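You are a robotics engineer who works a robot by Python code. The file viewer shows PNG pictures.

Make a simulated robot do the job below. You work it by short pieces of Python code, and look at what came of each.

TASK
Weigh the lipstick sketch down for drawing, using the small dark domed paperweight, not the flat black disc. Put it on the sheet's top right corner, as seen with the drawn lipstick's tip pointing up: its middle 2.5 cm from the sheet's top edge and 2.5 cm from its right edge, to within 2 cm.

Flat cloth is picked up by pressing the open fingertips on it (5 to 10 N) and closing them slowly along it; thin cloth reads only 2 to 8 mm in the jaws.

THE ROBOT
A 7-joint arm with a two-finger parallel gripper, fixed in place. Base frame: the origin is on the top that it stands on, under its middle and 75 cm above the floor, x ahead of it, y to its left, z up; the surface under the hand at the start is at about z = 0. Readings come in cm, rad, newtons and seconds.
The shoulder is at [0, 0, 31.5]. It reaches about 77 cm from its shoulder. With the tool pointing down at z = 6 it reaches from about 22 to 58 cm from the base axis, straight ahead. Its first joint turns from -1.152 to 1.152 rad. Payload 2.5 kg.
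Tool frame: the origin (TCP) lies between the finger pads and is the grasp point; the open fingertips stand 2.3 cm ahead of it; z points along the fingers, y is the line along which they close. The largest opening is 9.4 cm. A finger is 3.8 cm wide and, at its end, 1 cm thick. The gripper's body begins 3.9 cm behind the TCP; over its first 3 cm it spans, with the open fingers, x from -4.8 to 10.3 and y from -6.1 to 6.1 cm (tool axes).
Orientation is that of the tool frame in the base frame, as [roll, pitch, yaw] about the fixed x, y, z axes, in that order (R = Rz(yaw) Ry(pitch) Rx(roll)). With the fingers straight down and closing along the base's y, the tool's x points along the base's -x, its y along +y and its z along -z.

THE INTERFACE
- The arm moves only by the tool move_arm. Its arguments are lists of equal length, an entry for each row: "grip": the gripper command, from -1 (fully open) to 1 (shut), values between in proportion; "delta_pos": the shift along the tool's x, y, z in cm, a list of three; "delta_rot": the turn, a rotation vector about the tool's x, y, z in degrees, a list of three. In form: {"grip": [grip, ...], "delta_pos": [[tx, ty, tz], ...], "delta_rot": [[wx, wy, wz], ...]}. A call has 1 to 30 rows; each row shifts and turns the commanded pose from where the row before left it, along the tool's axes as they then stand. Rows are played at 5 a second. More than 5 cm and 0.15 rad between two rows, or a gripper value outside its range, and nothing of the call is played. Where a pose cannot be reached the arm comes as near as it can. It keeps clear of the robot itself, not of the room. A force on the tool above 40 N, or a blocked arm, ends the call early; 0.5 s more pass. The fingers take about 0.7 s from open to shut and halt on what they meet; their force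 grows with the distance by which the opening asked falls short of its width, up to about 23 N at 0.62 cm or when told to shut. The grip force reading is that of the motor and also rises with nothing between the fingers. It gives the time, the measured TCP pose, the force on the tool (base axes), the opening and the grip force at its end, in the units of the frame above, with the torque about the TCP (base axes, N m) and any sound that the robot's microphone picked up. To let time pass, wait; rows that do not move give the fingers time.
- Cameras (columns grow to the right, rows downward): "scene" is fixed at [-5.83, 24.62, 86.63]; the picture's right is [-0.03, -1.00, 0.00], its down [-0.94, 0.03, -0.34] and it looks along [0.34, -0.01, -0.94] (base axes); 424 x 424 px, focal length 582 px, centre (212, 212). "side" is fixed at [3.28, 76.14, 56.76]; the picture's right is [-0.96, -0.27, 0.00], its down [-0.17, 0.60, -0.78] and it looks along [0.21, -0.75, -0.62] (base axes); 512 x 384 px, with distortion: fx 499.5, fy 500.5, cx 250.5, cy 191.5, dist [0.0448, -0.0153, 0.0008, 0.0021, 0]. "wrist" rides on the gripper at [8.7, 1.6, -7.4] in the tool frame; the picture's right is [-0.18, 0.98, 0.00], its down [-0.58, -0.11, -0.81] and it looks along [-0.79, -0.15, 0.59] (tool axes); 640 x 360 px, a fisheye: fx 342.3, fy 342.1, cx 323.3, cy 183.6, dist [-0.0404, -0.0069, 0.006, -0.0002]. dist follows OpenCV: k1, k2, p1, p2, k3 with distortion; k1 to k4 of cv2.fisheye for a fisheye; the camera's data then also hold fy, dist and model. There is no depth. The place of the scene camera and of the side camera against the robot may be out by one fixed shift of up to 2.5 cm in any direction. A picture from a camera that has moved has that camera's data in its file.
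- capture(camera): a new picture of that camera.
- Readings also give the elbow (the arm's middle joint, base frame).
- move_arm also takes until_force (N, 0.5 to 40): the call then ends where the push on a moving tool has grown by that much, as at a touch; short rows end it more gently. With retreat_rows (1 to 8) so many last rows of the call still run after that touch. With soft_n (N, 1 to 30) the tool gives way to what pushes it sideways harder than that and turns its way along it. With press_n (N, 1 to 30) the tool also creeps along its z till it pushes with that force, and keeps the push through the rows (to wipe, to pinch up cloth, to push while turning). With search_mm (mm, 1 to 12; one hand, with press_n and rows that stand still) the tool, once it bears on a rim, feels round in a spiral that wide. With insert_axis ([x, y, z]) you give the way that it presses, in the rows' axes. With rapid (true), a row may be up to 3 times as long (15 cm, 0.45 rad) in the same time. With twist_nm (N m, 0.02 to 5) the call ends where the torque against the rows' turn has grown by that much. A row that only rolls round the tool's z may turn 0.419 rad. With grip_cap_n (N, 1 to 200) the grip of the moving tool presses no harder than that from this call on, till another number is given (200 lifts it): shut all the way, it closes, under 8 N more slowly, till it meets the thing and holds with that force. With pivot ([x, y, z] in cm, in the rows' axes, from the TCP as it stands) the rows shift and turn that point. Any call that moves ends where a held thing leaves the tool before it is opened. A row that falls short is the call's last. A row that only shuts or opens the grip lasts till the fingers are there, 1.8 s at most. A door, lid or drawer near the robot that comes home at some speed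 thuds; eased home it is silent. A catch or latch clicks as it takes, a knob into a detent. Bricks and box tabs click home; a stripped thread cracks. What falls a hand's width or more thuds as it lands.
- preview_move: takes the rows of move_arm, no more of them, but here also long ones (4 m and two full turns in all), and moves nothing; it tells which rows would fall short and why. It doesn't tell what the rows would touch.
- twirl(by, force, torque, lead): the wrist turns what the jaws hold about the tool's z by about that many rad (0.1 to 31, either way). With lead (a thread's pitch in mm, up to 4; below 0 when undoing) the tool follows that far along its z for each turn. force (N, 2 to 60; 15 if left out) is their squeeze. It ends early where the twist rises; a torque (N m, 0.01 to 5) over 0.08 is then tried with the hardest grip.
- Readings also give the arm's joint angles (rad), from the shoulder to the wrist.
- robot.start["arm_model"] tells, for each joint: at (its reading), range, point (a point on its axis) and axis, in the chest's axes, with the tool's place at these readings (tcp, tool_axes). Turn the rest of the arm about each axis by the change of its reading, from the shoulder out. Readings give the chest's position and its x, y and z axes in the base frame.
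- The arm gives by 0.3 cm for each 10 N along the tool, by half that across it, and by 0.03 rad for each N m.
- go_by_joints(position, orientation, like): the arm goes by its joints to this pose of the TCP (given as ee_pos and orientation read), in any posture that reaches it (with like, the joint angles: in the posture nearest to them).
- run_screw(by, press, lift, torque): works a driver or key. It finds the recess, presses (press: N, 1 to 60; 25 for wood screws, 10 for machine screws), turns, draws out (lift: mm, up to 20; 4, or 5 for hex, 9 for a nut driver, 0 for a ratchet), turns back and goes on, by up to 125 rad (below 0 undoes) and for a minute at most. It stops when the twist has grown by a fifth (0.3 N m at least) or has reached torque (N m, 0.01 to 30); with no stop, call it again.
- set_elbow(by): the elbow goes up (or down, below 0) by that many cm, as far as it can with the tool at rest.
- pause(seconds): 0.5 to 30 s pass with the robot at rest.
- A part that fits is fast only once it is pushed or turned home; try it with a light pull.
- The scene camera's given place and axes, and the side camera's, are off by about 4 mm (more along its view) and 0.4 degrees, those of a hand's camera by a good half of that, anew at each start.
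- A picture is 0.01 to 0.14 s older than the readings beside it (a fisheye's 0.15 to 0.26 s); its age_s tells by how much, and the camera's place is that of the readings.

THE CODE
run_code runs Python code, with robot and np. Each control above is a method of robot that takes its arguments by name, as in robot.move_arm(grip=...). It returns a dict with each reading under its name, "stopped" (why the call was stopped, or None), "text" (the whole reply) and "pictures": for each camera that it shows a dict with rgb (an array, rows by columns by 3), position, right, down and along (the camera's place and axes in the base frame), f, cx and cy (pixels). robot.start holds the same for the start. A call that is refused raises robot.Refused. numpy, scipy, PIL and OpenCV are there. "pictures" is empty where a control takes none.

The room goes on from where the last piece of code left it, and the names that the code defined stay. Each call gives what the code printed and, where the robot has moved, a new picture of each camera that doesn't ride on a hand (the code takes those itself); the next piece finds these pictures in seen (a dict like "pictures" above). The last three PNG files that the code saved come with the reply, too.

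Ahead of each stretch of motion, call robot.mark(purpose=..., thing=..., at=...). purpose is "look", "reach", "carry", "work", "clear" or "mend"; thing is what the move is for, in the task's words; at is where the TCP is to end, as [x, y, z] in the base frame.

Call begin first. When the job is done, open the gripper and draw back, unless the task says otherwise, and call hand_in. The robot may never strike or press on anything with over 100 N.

Request:
begin()

```text
The code runs in /workdir/runs/start0.
t: 0.0
ee_pos: [39.85, 13.19, 28.57]
orientation: [3.142, 0.0, -3.141]
contact_force: [-0.2, -0.6, -0.7]
torque: [0.01, 0.01, -0.01]
gripper_width: 9.39
gripper_force: 0.1
joint angles: [-0.279, 0.407, 0.051, 1.672, -0.023, 1.063, 0.337]
elbow: [13.71, 4.13, 58.13]
chest position: [-0.03, 0.01, 31.52]
chest axes: [[1.0, 0.0002, 0.0], [-0.0002, 1.0, 0.0], [0.0, 0.0, 1.0]]
at 0 s; pictures: scene, side
```

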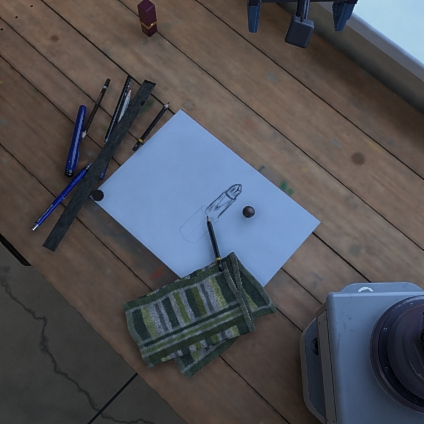

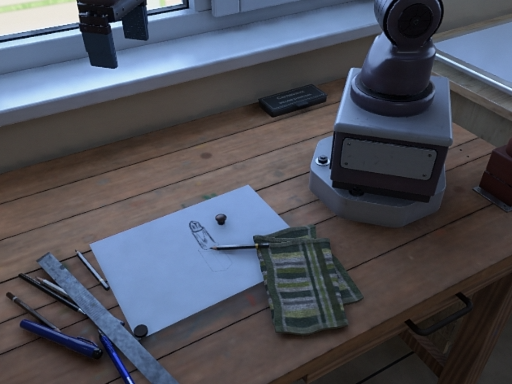

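```python
from PIL import Image
import cv2
print(robot.start.keys())
P=robot.start['pictures']
for k,v in P.items():
    print(k,{a:(b if a!='rgb' else b.shape) for a,b in v.items()})
def crop(im,box,s,name):
    x0,y0,x1,y1=box
    Image.fromarray(im).crop(box).resize(((x1-x0)*s,(y1-y0)*s),Image.BICUBIC).save(name)
crop(P['scene']['rgb'],(70,90,340,360),4,'a.png')
crop(P['side']['rgb'],(70,160,330,360),4,'b.png')
w=robot.capture(camera='wrist')
print(w.keys())
W=w['pictures']['wrist']
print({a:(b if a!='rgb' else b.shape) for a,b in W.items()})
Image.fromarray(W['rgb']).resize((1280,720),Image.BICUBIC).save('c.png')
print(robot.start['arm_model'])
```

```text
dict_keys(['stopped', 'text', 't', 'ee_pos', 'orientation', 'contact_force', 'torque', 'gripper_width', 'gripper_force', 'joint angles', 'elbow', 'chest position', 'chest axes', 'pictures', 'arm_model'])
scene {'position': array([-5.83, 24.62, 86.63]), 'right': array([-0.032 , -0.9995,  0.    ]), 'down': array([-0.9406,  0.0301, -0.3381]), 'along': array([ 0.338 , -0.0108, -0.9411]), 'f': 582.5, 'cx': 212.0, 'cy': 212.0, 'age_s': 0.067, 'rgb': (424, 424, 3)}
wrist {'position': array([31.09, 14.8 , 36.37]), 'right': array([0.1839, 0.983 , 0.0026]), 'down': array([ 0.5805, -0.1106,  0.8067]), 'along': array([ 0.7932, -0.1469, -0.5909]), 'f': 342.3, 'cx': 323.3, 'cy': 183.6, 'fy': 342.1, 'dist': array([-0.0404, -0.0069,  0.006 , -0.0002]), 'model': 'fisheye', 'age_s': 0.194, 'rgb': (360, 640, 3)}
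side {'position': array([ 3.28, 76.14, 56.76]), 'right': array([-0.9642, -0.2653,  0.    ]), 'down': array([-0.1654,  0.6012, -0.7818]), 'along': array([ 0.2074, -0.7537, -0.6236]), 'f': 499.5, 'cx': 250.5, 'cy': 191.5, 'fy': 500.5, 'dist': array([ 0.0448, -0.0153,  0.0008,  0.0021,  0.    ]), 'model': 'radial', 'age_s': 0.094, 'rgb': (384, 512, 3)}
dict_keys(['stopped', 'text', 'taken', 'pictures'])
{'position': array([31.09, 14.8 , 36.37]), 'right': array([0.1839, 0.983 , 0.0026]), 'down': array([ 0.5805, -0.1106,  0.8067]), 'along': array([ 0.7932, -0.1469, -0.5909]), 'f': 342.3, 'cx': 323.3, 'cy': 183.6, 'fy': 342.1, 'dist': array([-0.0404, -0.0069,  0.006 , -0.0002]), 'model': 'fisheye', 'age_s': 0.194, 'rgb': (360, 640, 3)}
{'at': [-0.27995, 0.40649, 0.04974, 1.67237, -0.02251, 1.06308, 0.33632], 'range': [[-1.11701, 1.11701], [-1.46608, 2.05949], [-2.56563, 2.56563], [0.03491, 2.56563], [-2.86234, 2.86234], [-2.00713, 2.00713], [-3.00197, 3.00197]], 'point': [[0.0, 0.0, -11.5], [0.0, 0.0, 0.0], [3.42, 0.98, 8.27], [13.77, 4.1, 26.48], [22.97, 7.25, 24.2], [39.8, 13.14, 14.29], [39.8, 13.14, 7.89]], 'axis': [[0.0, 0.0, -1.0], [-0.2763, 0.9611, 0.0], [0.3799, 0.1092, 0.9185], [-0.3199, 0.9473, 0.0197], [0.8249, 0.2886, -0.486], [-0.3303, 0.9439, 0.0], [0.0003, 0.0001, -1.0]], 'slides': [False, False, False, False, False, False, False], 'tcp': [39.8, 13.14, -2.81], 'tool_axes': [[-1.0, -0.0002, -0.0003], [-0.0002, 1.0, 0.0001], [0.0003, 0.0001, -1.0]]}
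at 0 s; pictures: a.png, b.png, c.png
```

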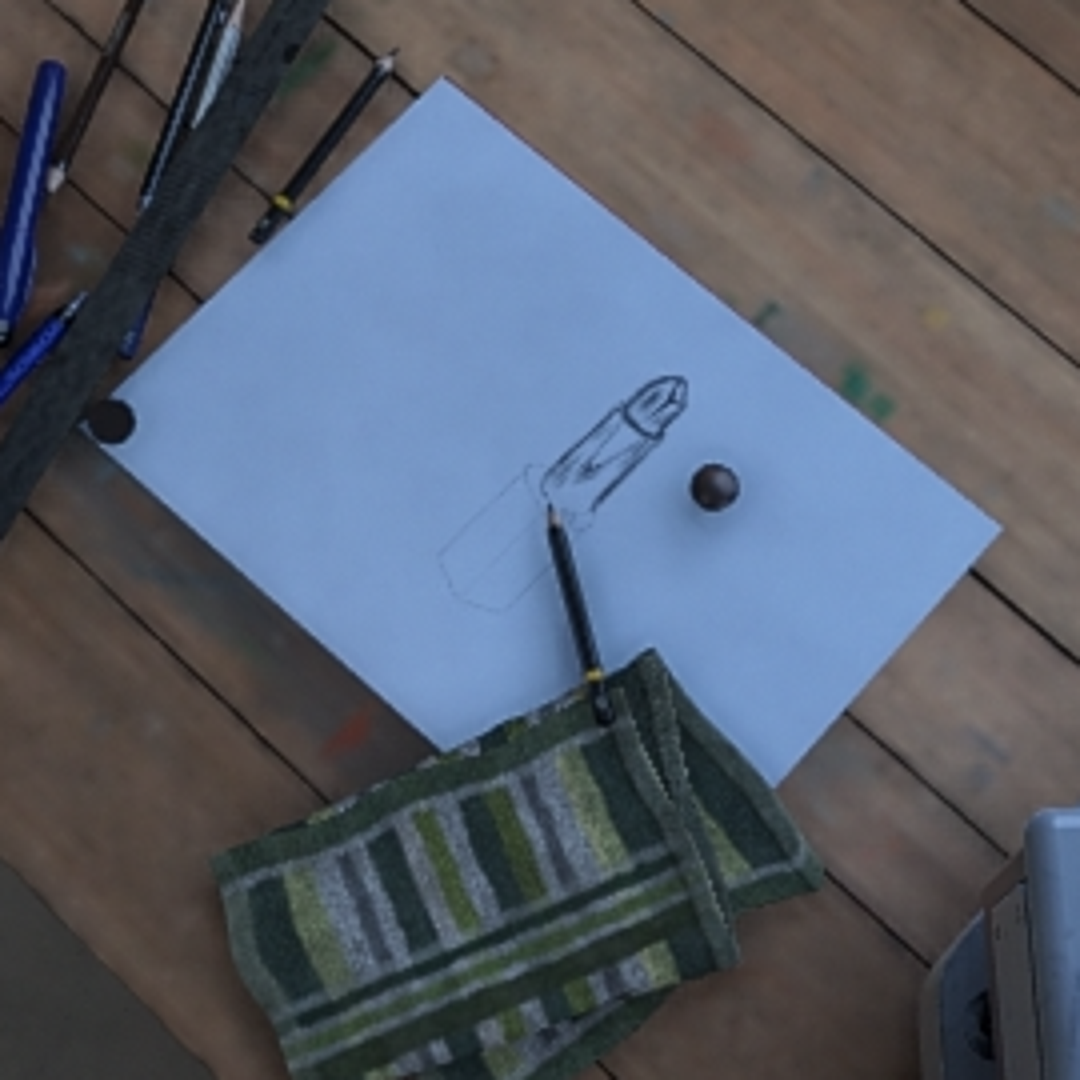

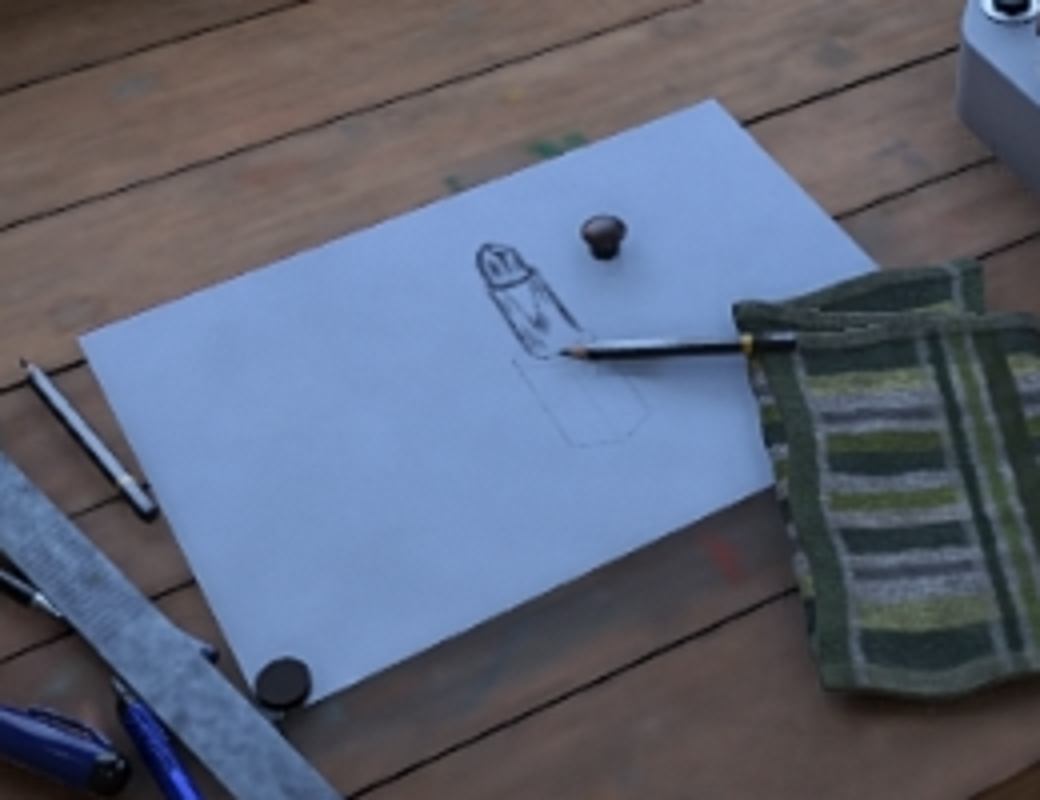

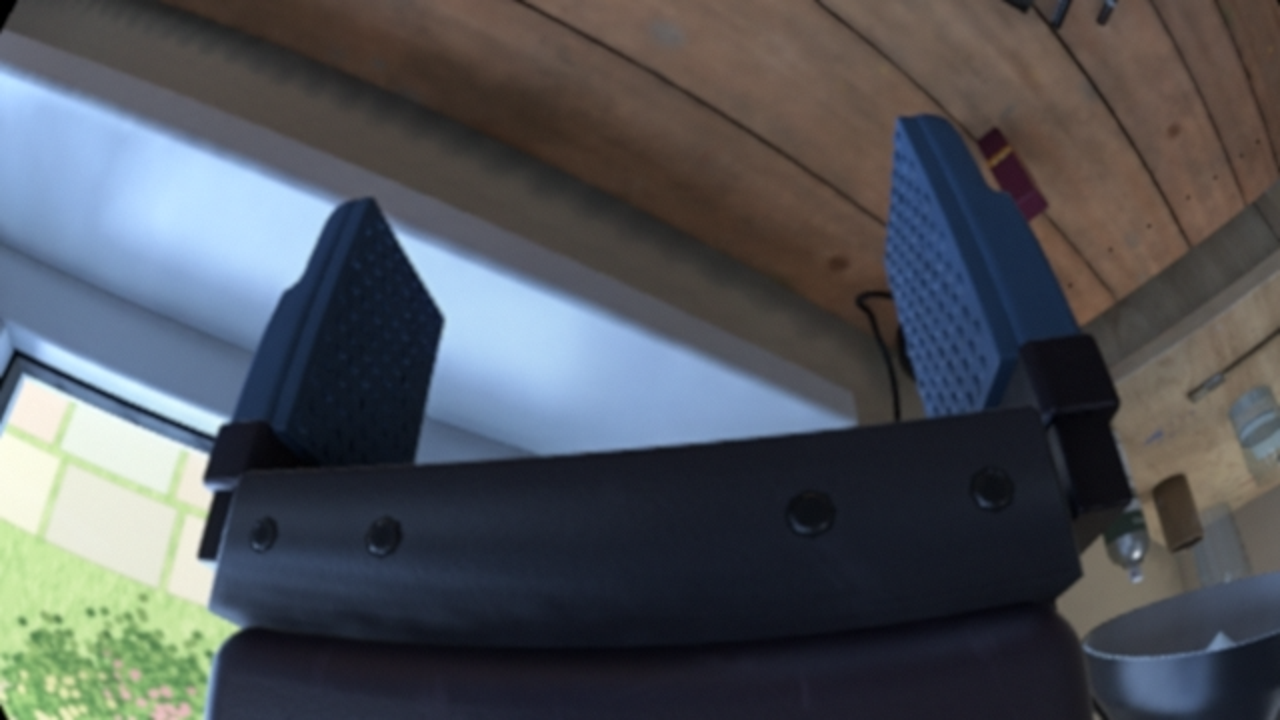

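```python
def K(c): return np.array([[c['f'],0,c['cx']],[0,c.get('fy',c['f']),c['cy']],[0,0,1.]])
def ray(c,u,v):
    p=np.array([[[u,v]]],float)
    if c.get('model')=='fisheye': q=cv2.fisheye.undistortPoints(p,K(c),np.array(c['dist'],float))[0,0]
    elif 'dist' in c: q=cv2.undistortPoints(p,K(c),np.array(c['dist'],float))[0,0]
    else: q=[(u-c['cx'])/c['f'],(v-c['cy'])/c['f']]
    d=c['right']*q[0]+c['down']*q[1]+c['along']
    return np.array(c['position'],float),d/np.linalg.norm(d)
def onz(c,u,v,z=0):
    o,d=ray(c,u,v); return o+d*(z-o[2])/d[2]
def proj(c,X):
    X=np.array(X,float)-c['position']; p=np.array([X@c['right'],X@c['down'],X@c['along']])
    if c.get('model')=='fisheye': return cv2.fisheye.projectPoints(p.reshape(1,1,3),np.zeros(3),np.zeros(3),K(c),np.array(c['dist'],float))[0][0,0]
    return cv2.projectPoints(p.reshape(1,3),np.zeros(3),np.zeros(3),K(c),np.array(c.get('dist',np.zeros(5)),float))[0][0,0]
def tri(rs):
    A=np.zeros((3,3));b=np.zeros(3)
    for o,d in rs:
        M=np.eye(3)-np.outer(d,d);A+=M;b+=M@o
    X=np.linalg.solve(A,b)
    return X,[np.linalg.norm(np.cross(X-o,d)) for o,d in rs]
S=P['scene'];D=P['side']
fa=lambda x,y:(70+x/4-.5,90+y/4-.5); fb=lambda x,y:(70+x/4-.5,160+y/4-.5)
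pts={'TL':((444,75),(79,338)),'TR':((1002,528),(713,98)),'knob':((715,486),(604,229)),'disc':((112,421),(283,680)),'tip':((684,378),(487,243)),'pencil':((549,503),(560,353))}
np.set_printoptions(precision=2,suppress=True)
for k,(a,b) in pts.items():
    print(k,tri([ray(S,*fa(*a)),ray(D,*fb(*b))]),onz(S,*fa(*a)),onz(D,*fb(*b)))
crop(S['rgb'],(225,190,275,240),16,'a.png')
crop(D['rgb'],(196,195,246,245),16,'b.png')
crop(S['rgb'],(212,0,424,120),5,'c.png')
```

```text
TL (array([43.12, 28.26,  1.09]), [np.float64(0.2729062517557142), np.float64(0.2729062517556961)]) [44.06 28.35  0.  ] [43.56 27.4  -0.  ]
TR (array([22.81,  6.95,  1.14]), [np.float64(0.031460326322506844), np.float64(0.03146032632250289)]) [23.16  6.72  0.  ] [23.24  5.52  0.  ]
knob (array([24.4 , 18.07,  2.35]), [np.float64(0.026485797996296617), np.float64(0.0264857979962986)]) [25.27 17.89  0.  ] [25.28 15.58 -0.  ]
disc (array([27.89, 41.41,  1.93]), [np.float64(0.12422908346091971), np.float64(0.12422908346092662)]) [28.79 41.81  0.  ] [28.62 40.21 -0.  ]
tip (array([29.32, 18.97,  1.22]), [np.float64(0.08737565552942508), np.float64(0.08737565552942053)]) [29.92 18.89  0.  ] [29.79 17.75  0.  ]
pencil (array([24.18, 24.47,  1.46]), [np.float64(0.06605683286055188), np.float64(0.0660568328605456)]) [24.77 24.47  0.  ] [24.66 23.13  0.  ]
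at 0 s; pictures: a.png, b.png, c.png
```

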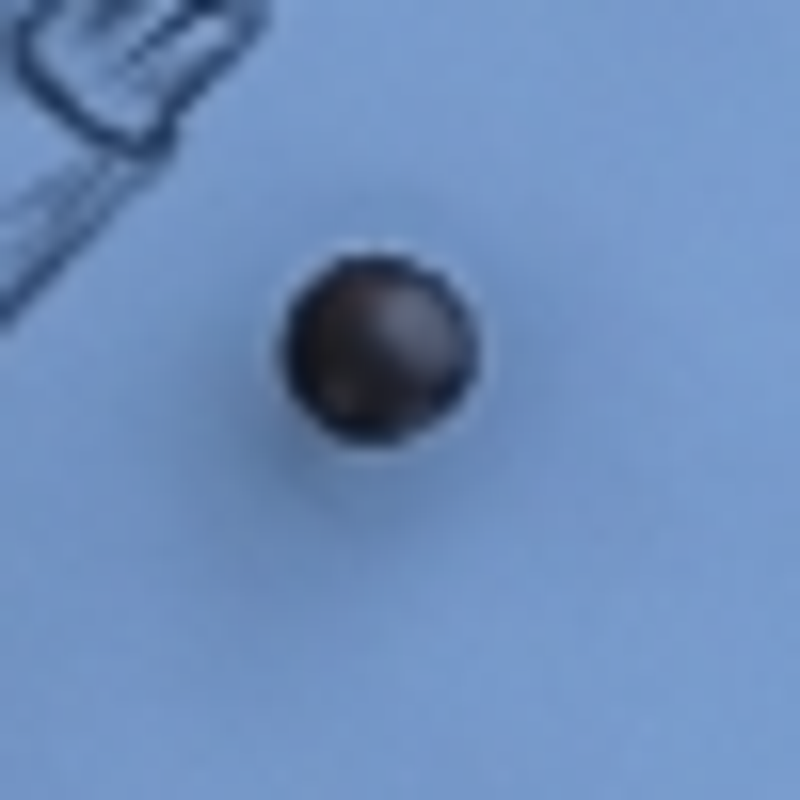

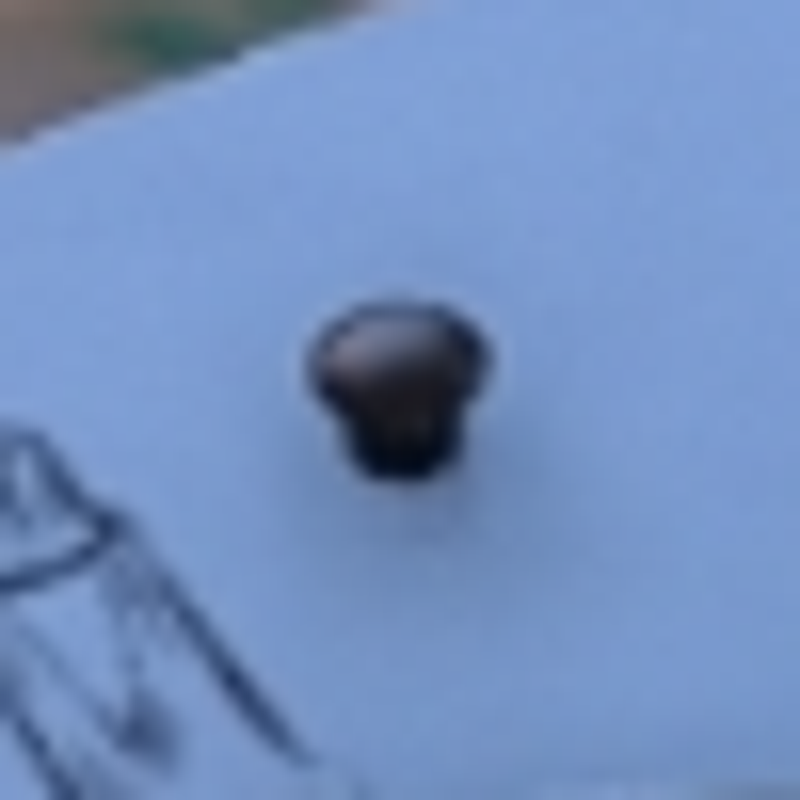

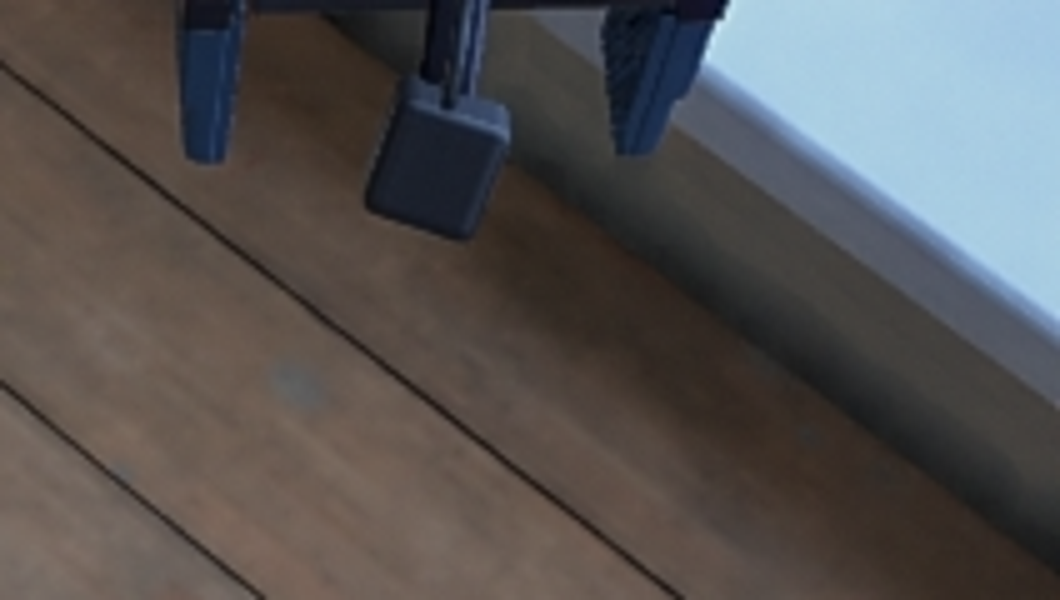

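```python
from PIL import ImageDraw
from scipy.spatial.transform import Rotation as Rot
def Rof(r): return Rot.from_euler('xyz',r['orientation']).as_matrix()
def tips(r):
    R=Rof(r);p=np.array(r['ee_pos']);h=r['gripper_width']/2
    return [p+R@np.array([x,s*(h+t),2.3]) for s in(-1,1) for x,t in((-1.9,0),(1.9,0),(1.9,1),(-1.9,1))]
def over(c,box,s,pts,name,g=1.0):
    x0,y0,x1,y1=box
    a=(255*(c['rgb']/255.)**g).astype(np.uint8)
    im=Image.fromarray(a).crop(box).resize(((x1-x0)*s,(y1-y0)*s),Image.BICUBIC)
    d=ImageDraw.Draw(im)
    for X in pts:
        u,v=proj(c,X);u=(u+.5-x0)*s;v=(v+.5-y0)*s
        d.ellipse((u-3,v-3,u+3,v+3),fill=(255,0,0))
    im.save(name)
T=tips(robot.start)
over(S,(235,0,370,60),8,T,'a.png',.6)
over(D,(65,0,175,90),9,T,'b.png',.6)
over(W,(0,0,640,360),2,T,'c.png',.7)
for t in T: print(t,proj(S,t),proj(D,t))
```

```text
[41.75  8.5  26.27] [328.36  14.  ] [127.4   41.96]
[37.95  8.49 26.27] [331.44  39.46] [150.02  44.62]
[37.95  7.49 26.27] [339.54  39.24] [152.69  42.15]
[41.75  7.5  26.27] [336.31  13.78] [130.26  39.54]
[41.75 17.89 26.27] [253.59  16.03] [97.5  67.09]
[37.95 17.88 26.27] [255.34  41.57] [122.11  70.3 ]
[37.95 18.88 26.27] [247.22  41.79] [118.8   73.35]
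[41.75 18.89 26.27] [245.61  16.25] [93.95 70.06]
at 0 s; pictures: a.png, b.png, c.png
```

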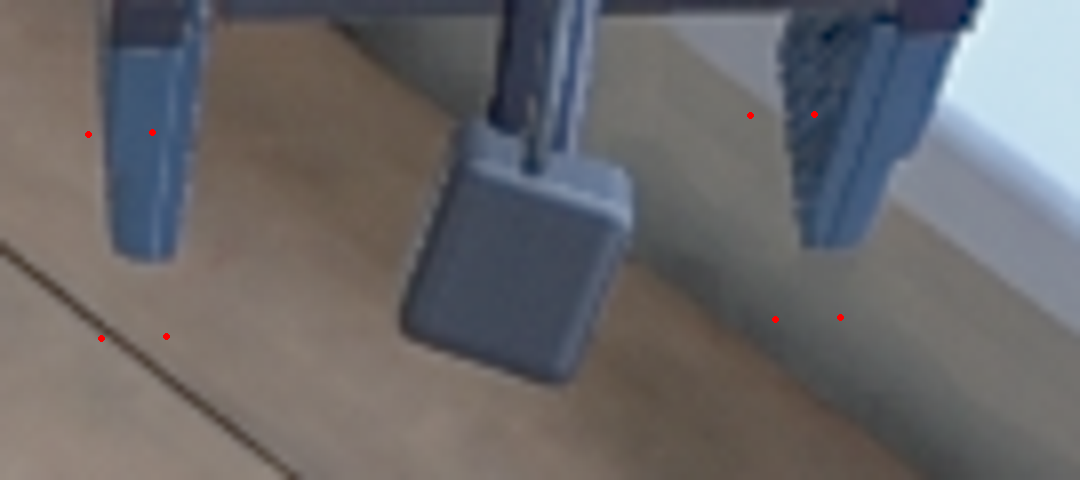

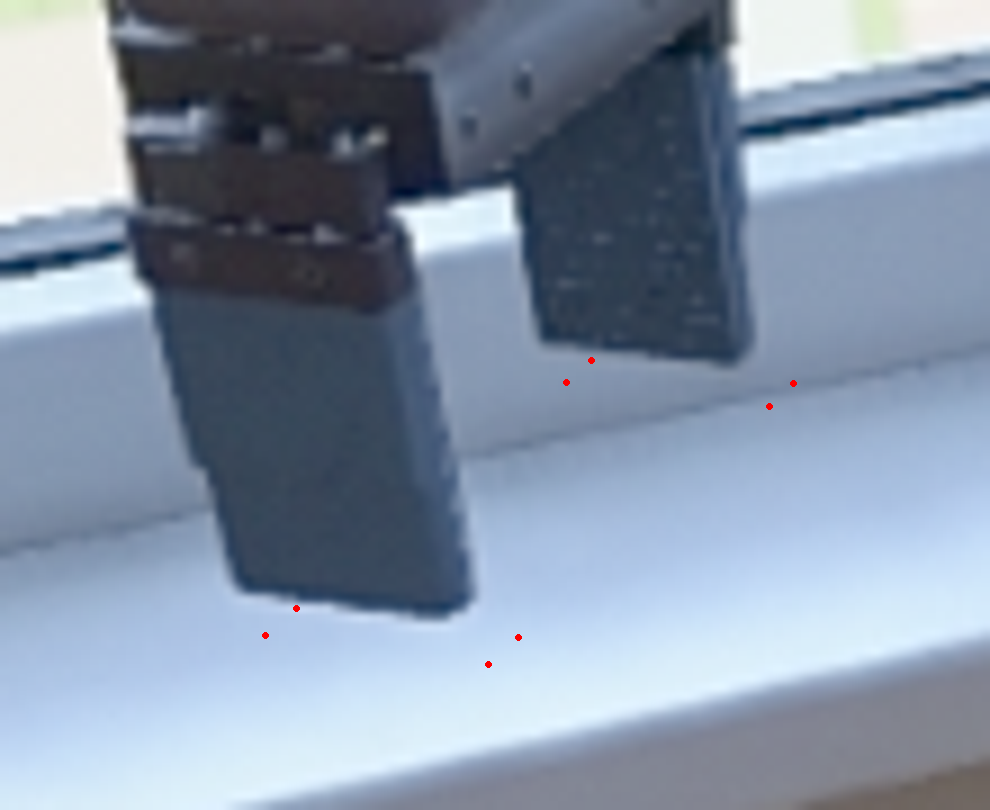

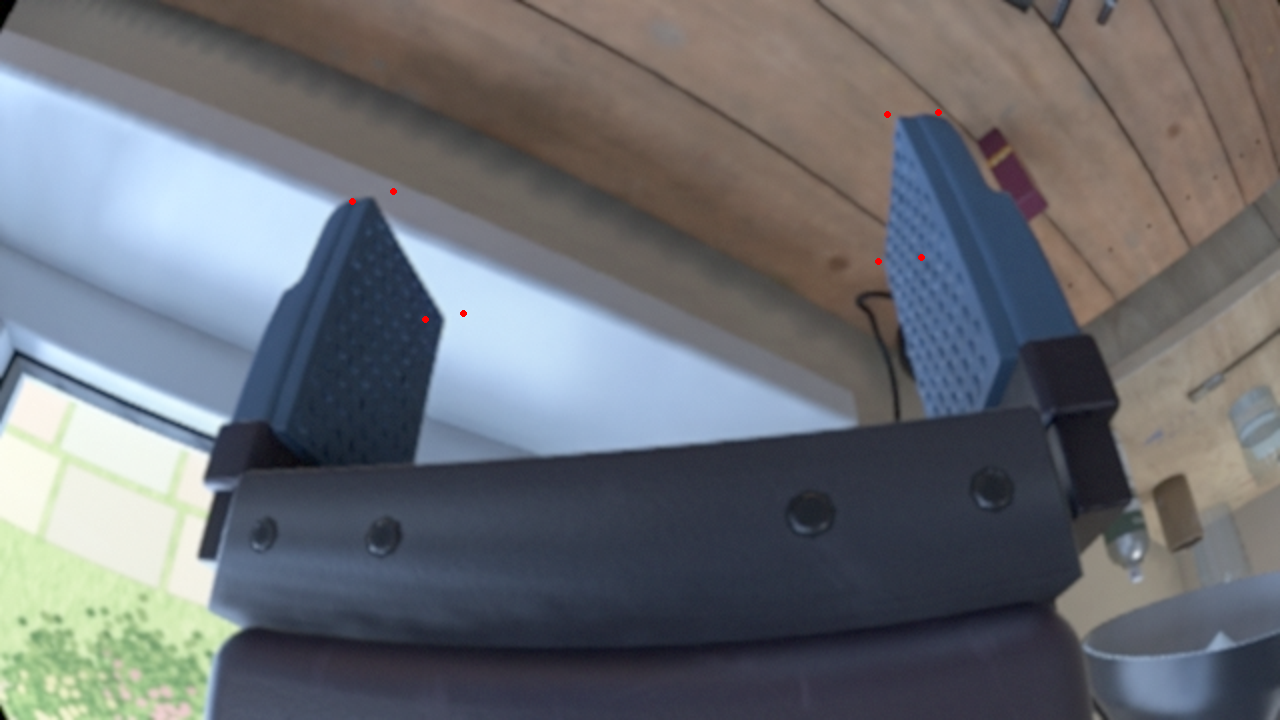

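```python
a=tri([ray(S,252.6,32.25),ray(D,115.6,67.3)]);b=tri([ray(S,338.5,30.5),ray(D,147.05,39.3)])
print(a,b)
sh=np.array([37.95,13.19,26.27])-(a[0]+b[0])/2
print('shift',sh)
# sheet edges in the scene picture
zc=1.12
for nm,q in {'TL':(444,75),'TR':(1002,528),'Rlow':(779,786),'BL':(80,427),'Bmid':(442,750),'tip':(684,378),'base':(468,590)}.items():
    print(nm,onz(S,*fa(*q),zc))
for nm,q in {'TL':(79,338),'TR':(713,98),'Rlow':(879,267),'Bmid':(773,484)}.items():
    print(nm,onz(D,*fb(*q),zc))
# knob
ks=(225+379/16-.5,190+349/16-.5); kd=(196+399/16-.5,195+362/16-.5)
X,_=tri([ray(S,*ks),ray(D,*kd)]);print('cap centre',X,_)
print('diam',198/16*np.dot(X-S['position'],S['along'])/S['f'],185/16*np.dot(X-D['position'],D['along'])/D['f'],'stem',122/16*np.dot(X-D['position'],D['along'])/D['f'])
print('stem front',onz(D,196+403/16-.5,195+481/16-.5,zc))
o,d=ray(D,196+399/16-.5,195+298/16-.5);t=np.dot((X-o)[:2],d[:2])/np.dot(d[:2],d[:2]);print('top ray',o+t*d,d)
```

```text
(array([38.8 , 18.19, 26.8 ]), [np.float64(0.10788305932103079), np.float64(0.10788305932102404)]) (array([38.85,  7.61, 26.7 ]), [np.float64(0.06023249401221658), np.float64(0.06023249401221761)])
shift [-0.88  0.29 -0.48]
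TL [43.41 28.3   1.12]
TR [22.78  6.95  1.12]
Rlow [12.91 16.22  1.12]
BL [28.13 42.84  1.12]
Bmid [14.68 28.77  1.12]
tip [29.46 18.97  1.12]
base [20.93 27.68  1.12]
TL [42.76 28.37  1.12]
TR [22.85  6.92  1.12]
Rlow [13.23 16.01  1.12]
Bmid [14.56 28.45  1.12]
cap centre [24.39 18.08  2.26] [np.float64(0.01040802787689656), np.float64(0.010408027876884274)]
diam 1.905335198240702 1.9010336753202588 stem 1.2536546399409272
stem front [24.21 18.61  1.12]
top ray [24.36 18.06  3.12] [ 0.26 -0.71 -0.66]
at 0 s; pictures: none, as the robot has not moved
```

```python
def Rdown(deg):
    return Rot.from_euler('z',deg,degrees=True).as_matrix()@np.diag([-1.,1,-1])
gw=lambda w:float(np.clip(1-2*w/9.4,-1,1))
def rows(p0,R0,poses,grips):
    dp=[];dr=[];p=np.array(p0,float);R=R0
    for q,Q in poses:
        dp.append((R.T@(np.array(q)-p)).tolist());dr.append(Rot.from_matrix(R.T@Q).as_rotvec(degrees=True).tolist());p=np.array(q,float);R=Q
    return dict(grip=[float(g) for g in grips],delta_pos=dp,delta_rot=dr)
RG=Rdown(-43);print(RG)
r=robot.start
pv=robot.preview_move(**rows(r['ee_pos'],Rof(r),[((23.6,18.4,9),RG),((23.6,18.4,2.6),RG),((23,15,6),RG),((21.9,10.75,2.6),RG),((21.9,10.75,9),RG),((28,12,20),RG)],[-1]*6))
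print(pv['text'])
print('base top corner',tri([ray(S,329,292),ray(D,333,124)]))
```

```text
[[-0.73  0.68  0.  ]
 [ 0.68  0.73  0.  ]
 [ 0.    0.   -1.  ]]
every row is in reach
base top corner (array([ 8.45, 10.14, 17.77]), [np.float64(0.16246356308927576), np.float64(0.1624635630892781)])
at 0 s; pictures: scene, side
```

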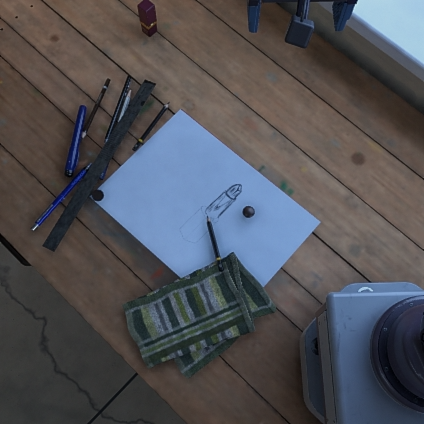

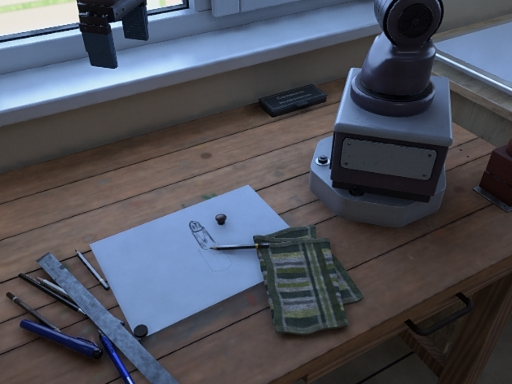

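```python
cmd={'p':np.array(robot.start['ee_pos'],float),'R':Rof(robot.start),'g':-1.}
def ease(n):
    t=np.arange(1,n+1)/n; return t*t*(3-2*t)
def go(p1,R1=None,g1=None,n=10,ctrl=(),**kw):
    p0,R0,g0=cmd['p'],cmd['R'],cmd['g'];p1=np.array(p1,float)
    R1=R0 if R1 is None else R1; g1=g0 if g1 is None else g1
    w=Rot.from_matrix(R0.T@R1).as_rotvec()
    def bez(s):
        q=[p0]+[np.array(c,float) for c in ctrl]+[p1]
        while len(q)>1: q=[a*(1-s)+b*s for a,b in zip(q,q[1:])]
        return q[0]
    ss=ease(n)
    r=robot.move_arm(**rows(p0,R0,[(bez(s),R0@Rot.from_rotvec(w*s).as_matrix()) for s in ss],[g0+(g1-g0)*s for s in ss]),**kw)
    cmd.update(p=p1,R=R1,g=g1)
    if r['stopped']: cmd.update(p=np.array(r['ee_pos'],float),R=Rof(r))
    print(r['text']);return r
robot.mark(purpose='reach',thing='small dark domed paperweight',at=[23.6,18.4,8.0])
r1=go((23.6,18.4,8.0),RG,gw(5.5),n=14,ctrl=[(25,18,20)])
W1=robot.capture(camera='wrist')['pictures']['wrist']
over(W1,(0,0,640,360),2,tips(r1)+[(23.6,18.4,1.15)],'c.png',.8)
```

```text
t: 3.5
ee_pos: [23.55, 18.46, 8.2]
orientation: [-3.141, 0.005, 2.389]
contact_force: [-0.1, 0.1, 0.4]
torque: [0.0, 0.0, -0.02]
gripper_width: 5.42
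gripper_force: 0.0
joint angles: [-0.707, 0.646, -0.042, 2.26, 0.094, 0.239, 1.335]
elbow: [15.54, 12.95, 53.93]
joints allow a turn about the tool's z of: [2.443, -5.585]
chest position: [-0.03, 0.01, 31.52]
chest axes: [[1.0, 0.0, 0.0], [0.0, 1.0, 0.0], [0.0, 0.0, 1.0]]
at 3 s; pictures: scene, side, c.png
```

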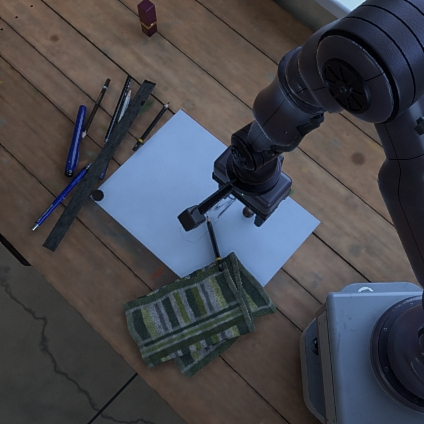

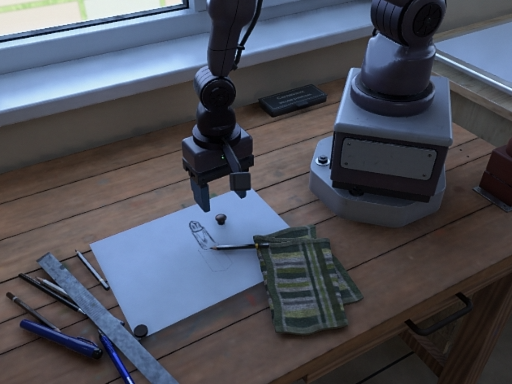

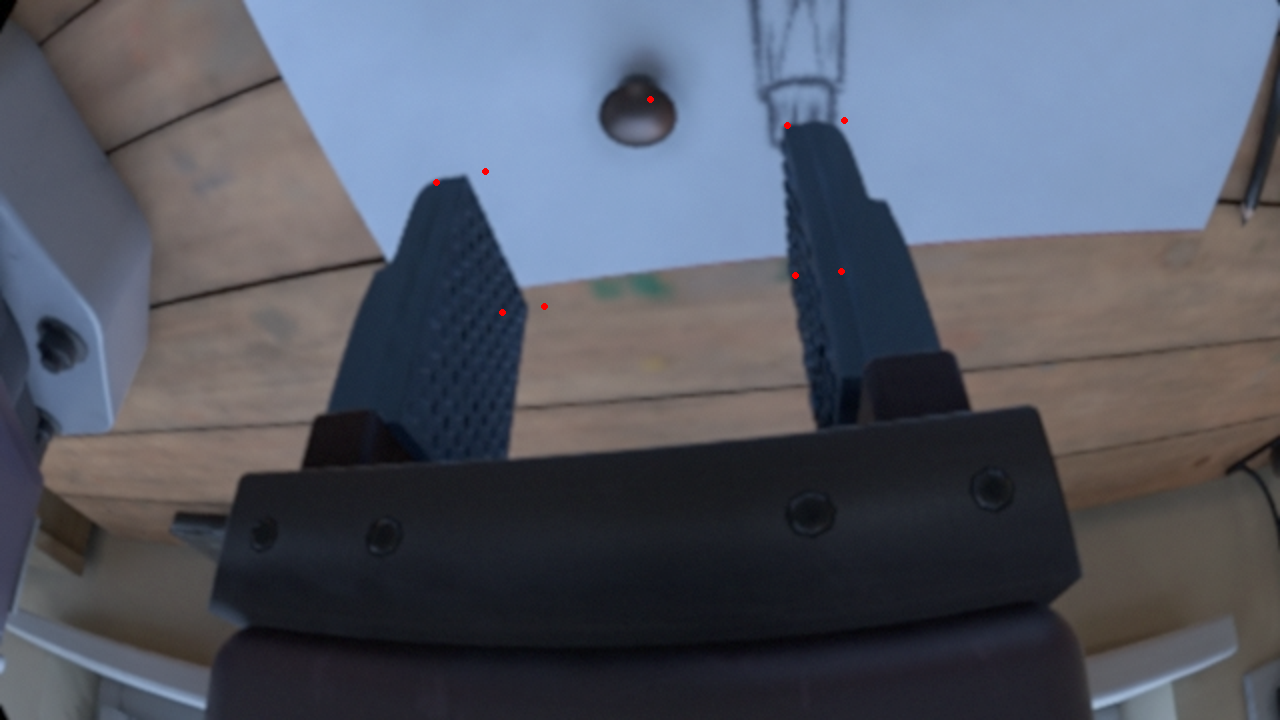

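```python
def edge(c,a,b,n=25,h=4):
    g=cv2.GaussianBlur(c['rgb'][:,:,2].astype(np.float32),(0,0),.7)
    from scipy.ndimage import map_coordinates as mc
    a=np.array(a,float);b=np.array(b,float);t=(b-a)/np.linalg.norm(b-a);m=np.array([-t[1],t[0]]);out=[]
    s=np.arange(-h,h+.01,.1)
    for k in np.linspace(0,1,n):
        p=a+(b-a)*k;q=p[None]+s[:,None]*m;v=mc(g,[q[:,1],q[:,0]],order=3,mode='nearest');out.append(q[np.argmax(abs(np.gradient(v)))])
    return np.array(out)
def line(Pn):
    c=Pn.mean(0);u,s,vt=np.linalg.svd(Pn-c);return c,vt[0],s[1]/np.sqrt(len(Pn))
def isect(l,m):
    t=np.linalg.solve(np.array([l[1],-m[1]]).T,m[0]-l[0]);return l[0]+t[0]*l[1]
eR=edge(W1,(124,4),(189,124));eT=np.vstack([edge(W1,(268,142),(388,128)),edge(W1,(460,121),(596,114))]);eL=edge(W1,(603,110),(633,22))
fw=lambda x,y:(x/2-.5,y/2-.5)
for z in(-.5,0,.5):
    L=[line(np.array([onz(W1,*p,z)[:2] for p in e])) for e in(eR,eT,eL)]
    TR=isect(L[0],L[1]);TL=isect(L[2],L[1])
    kc=onz(W1,*fw(638,116),z+1.15)
    print(z,'TR',TR,'TL',TL,np.linalg.norm(TL-TR),[(l[1],round(l[2],3)) for l in L],'knob',kc,np.linalg.norm(onz(W1,*fw(599,116),z+1.15)-onz(W1,*fw(677,116),z+1.15)),'knob-TR',kc[:2]-TR)
over(seen['side'],(170,150,270,250),9,[t-sh for t in tips(r1)],'a.png',.7)
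over(seen['scene'],(205,160,305,260),9,[t-sh for t in tips(r1)],'b.png',.7)
over(W1,(280,20,360,90),12,[],'c.png',.6)
```

```text
-0.5 TR [22.11  5.73] TL [43.89 28.57] 31.55420525386334 [(array([ 0.73, -0.69]), np.float64(0.005)), (array([0.69, 0.72]), np.float64(0.012)), (array([-0.72,  0.69]), np.float64(0.009))] knob [23.82 17.55  0.65] 2.0003069005847744 knob-TR [ 1.7  11.82]
0 TR [22.    6.34] TL [43.1  28.47] 30.578503174275724 [(array([ 0.73, -0.69]), np.float64(0.005)), (array([0.69, 0.72]), np.float64(0.012)), (array([-0.72,  0.69]), np.float64(0.008))] knob [23.63 17.81  1.15] 1.933718788048659 knob-TR [ 1.64 11.47]
0.5 TR [21.88  6.95] TL [42.3  28.38] 29.602801094688115 [(array([ 0.73, -0.69]), np.float64(0.005)), (array([0.69, 0.72]), np.float64(0.012)), (array([-0.72,  0.69]), np.float64(0.008))] knob [23.45 18.08  1.65] 1.8671306755125507 knob-TR [ 1.57 11.13]
at 3 s; pictures: a.png, b.png, c.png
```

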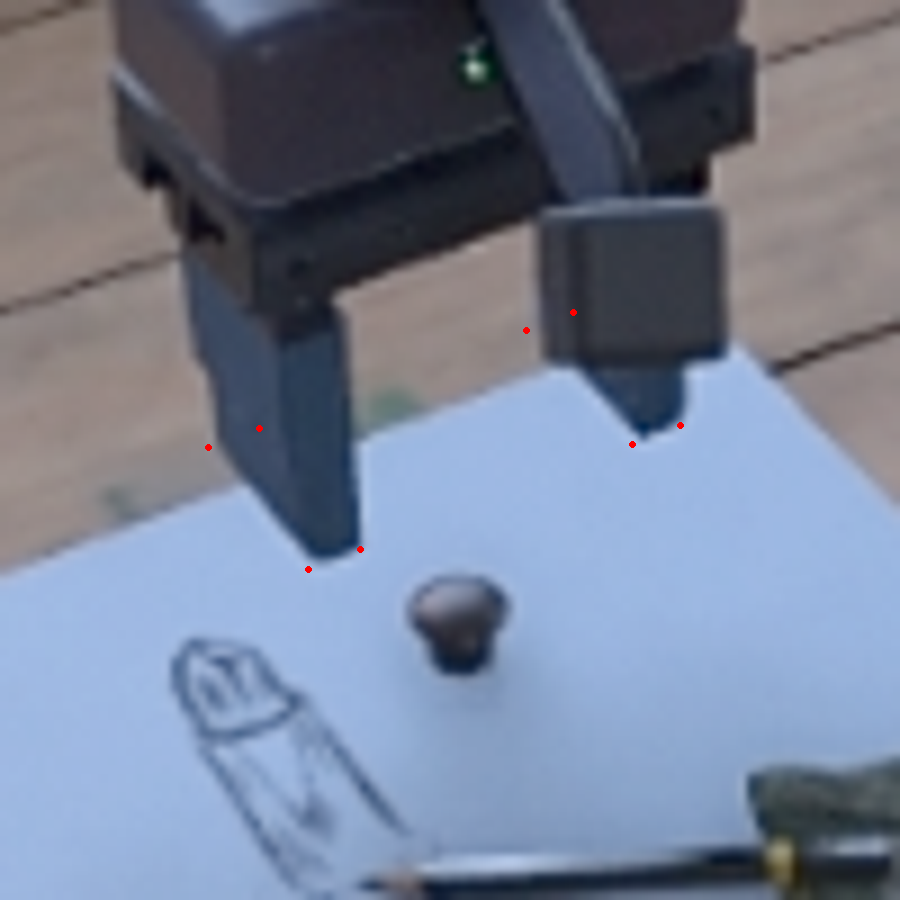

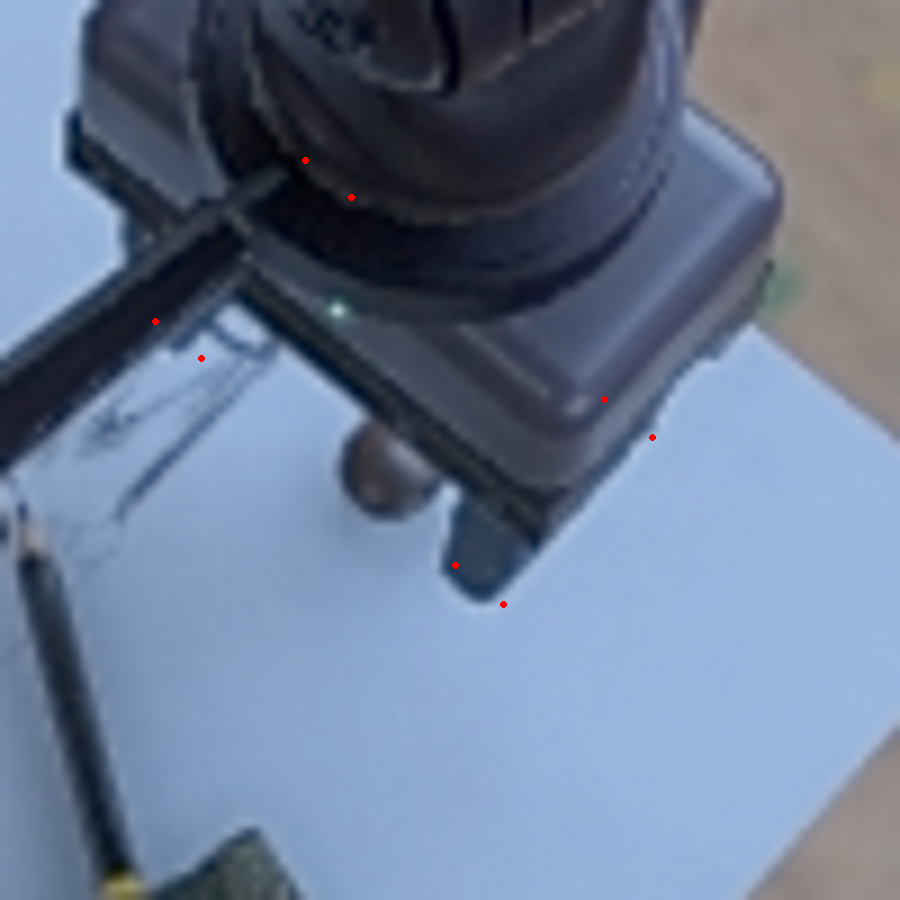

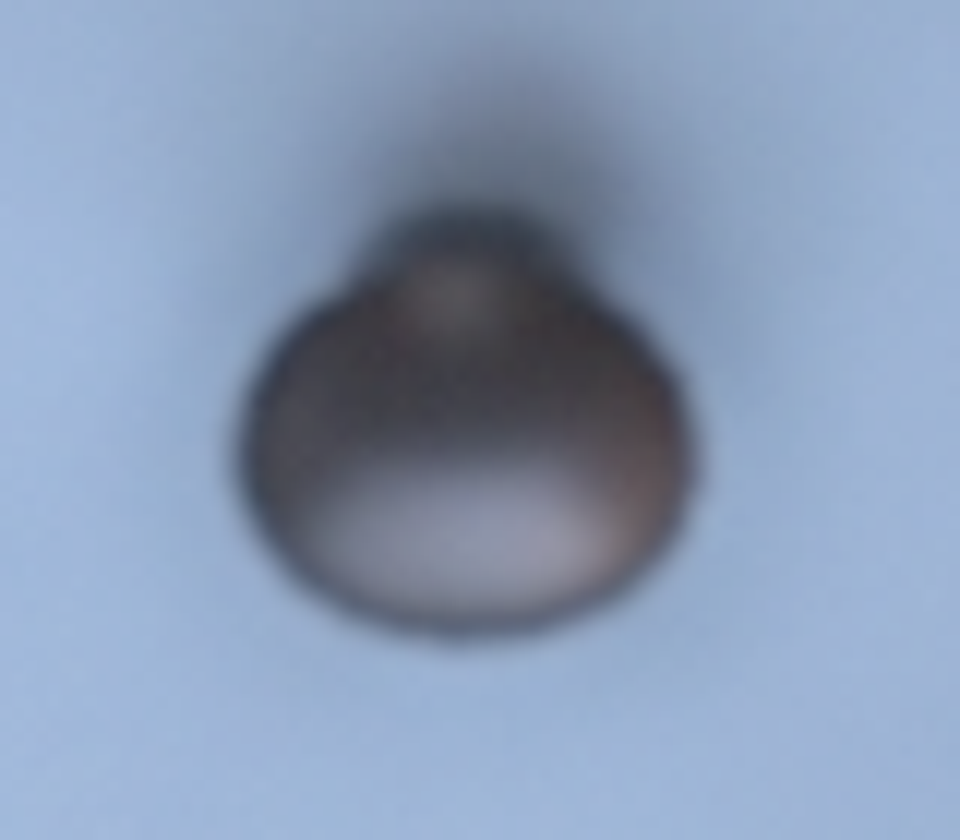

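```python
robot.mark(purpose='reach',thing='small dark domed paperweight',at=[23.55,18.2,3.05])
r2=go((23.58,18.17,3.05),RG,gw(4.4),n=8,until_force=4)
W2=robot.capture(camera='wrist')['pictures']['wrist']
over(W2,(0,0,640,360),2,tips(r2),'c.png',.8)
D2=r2['pictures']['side']
over(D2,(180,170,260,250),11,[],'a.png',.7)
```

```text
t: 6.0
ee_pos: [23.46, 18.05, 3.14]
orientation: [3.139, -0.006, 2.389]
contact_force: [-0.2, -0.2, -0.1]
torque: [0.01, 0.04, 0.0]
gripper_width: 4.4
gripper_force: 0.0
joint angles: [-0.663, 0.826, -0.009, 2.217, 0.103, 0.099, 1.307]
elbow: [19.19, 14.67, 49.71]
joints allow a turn about the tool's z of: [2.793, -5.585]
chest position: [-0.03, 0.01, 31.52]
chest axes: [[1.0, 0.0, 0.0], [0.0, 1.0, 0.0], [0.0, 0.0, 1.0]]
Traceback (most recent call last):
  File "code8", line 6, in <module>
    D2=r2['pictures']['side']
       ~~~~~~~~~~~~~~^^^^^^^^
KeyError: 'side'
at 6 s; pictures: scene, side, c.png
```

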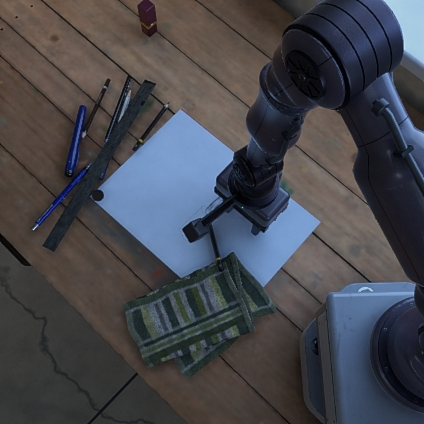

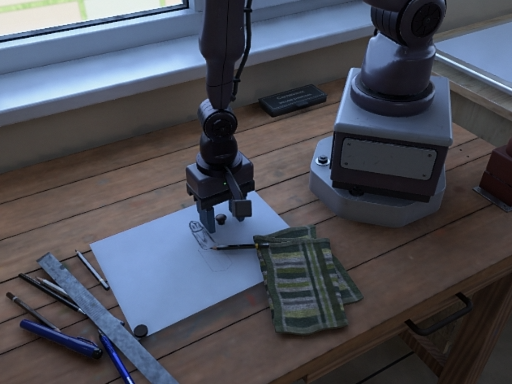

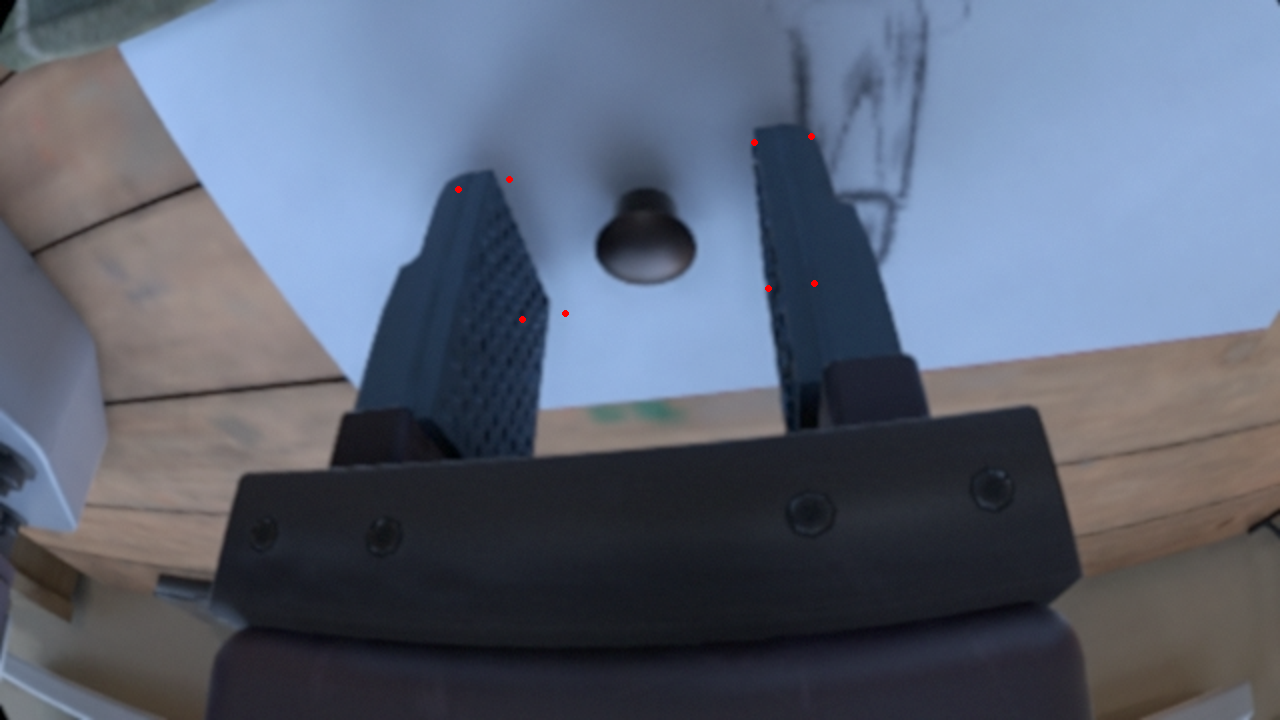

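```python
X,e=tri([ray(W1,*fw(638,116)),ray(W2,*fw(646,248))]);print('cap',X,e,'tool',Rof(r2).T@(X-r2['ee_pos']))
print('green',tri([ray(W1,*fw(648,286)),ray(W2,*fw(657,410))]))
print('collar',tri([ray(W1,*fw(838,87)),ray(W2,*fw(897,203))]))
print('seam',tri([ray(W1,*fw(282,78)),ray(W2,*fw(201,184))]))
for r,c in((robot.start,W),(r1,W1),(r2,W2)):
    R=Rof(r);print(R.T@(c['position']-r['ee_pos']),R.T@c['along'])
D2=seen['side']
over(D2,(180,170,260,250),11,[t-sh for t in tips(r2)],'a.png',.7)
```

```text
cap [23.98 17.29  0.18] [np.float64(0.016310987185267318), np.float64(0.01631098718526836)] tool [-0.91 -0.21  2.95]
green (array([28.87, 11.12, -0.92]), [np.float64(0.0076275980243200115), np.float64(0.007627598024321594)])
collar (array([28.12, 21.09, -0.84]), [np.float64(0.015743559448482155), np.float64(0.015743559448484223)])
seam (array([14.51, 12.89, -0.4 ]), [np.float64(0.1421053616538548), np.float64(0.1421053616538554)])
[ 8.76  1.61 -7.8 ] [-0.79 -0.15  0.59]
[ 8.57  1.54 -7.51] [-0.79 -0.15  0.59]
[ 8.82  1.65 -7.38] [-0.79 -0.15  0.59]
at 6 s; pictures: a.png
```

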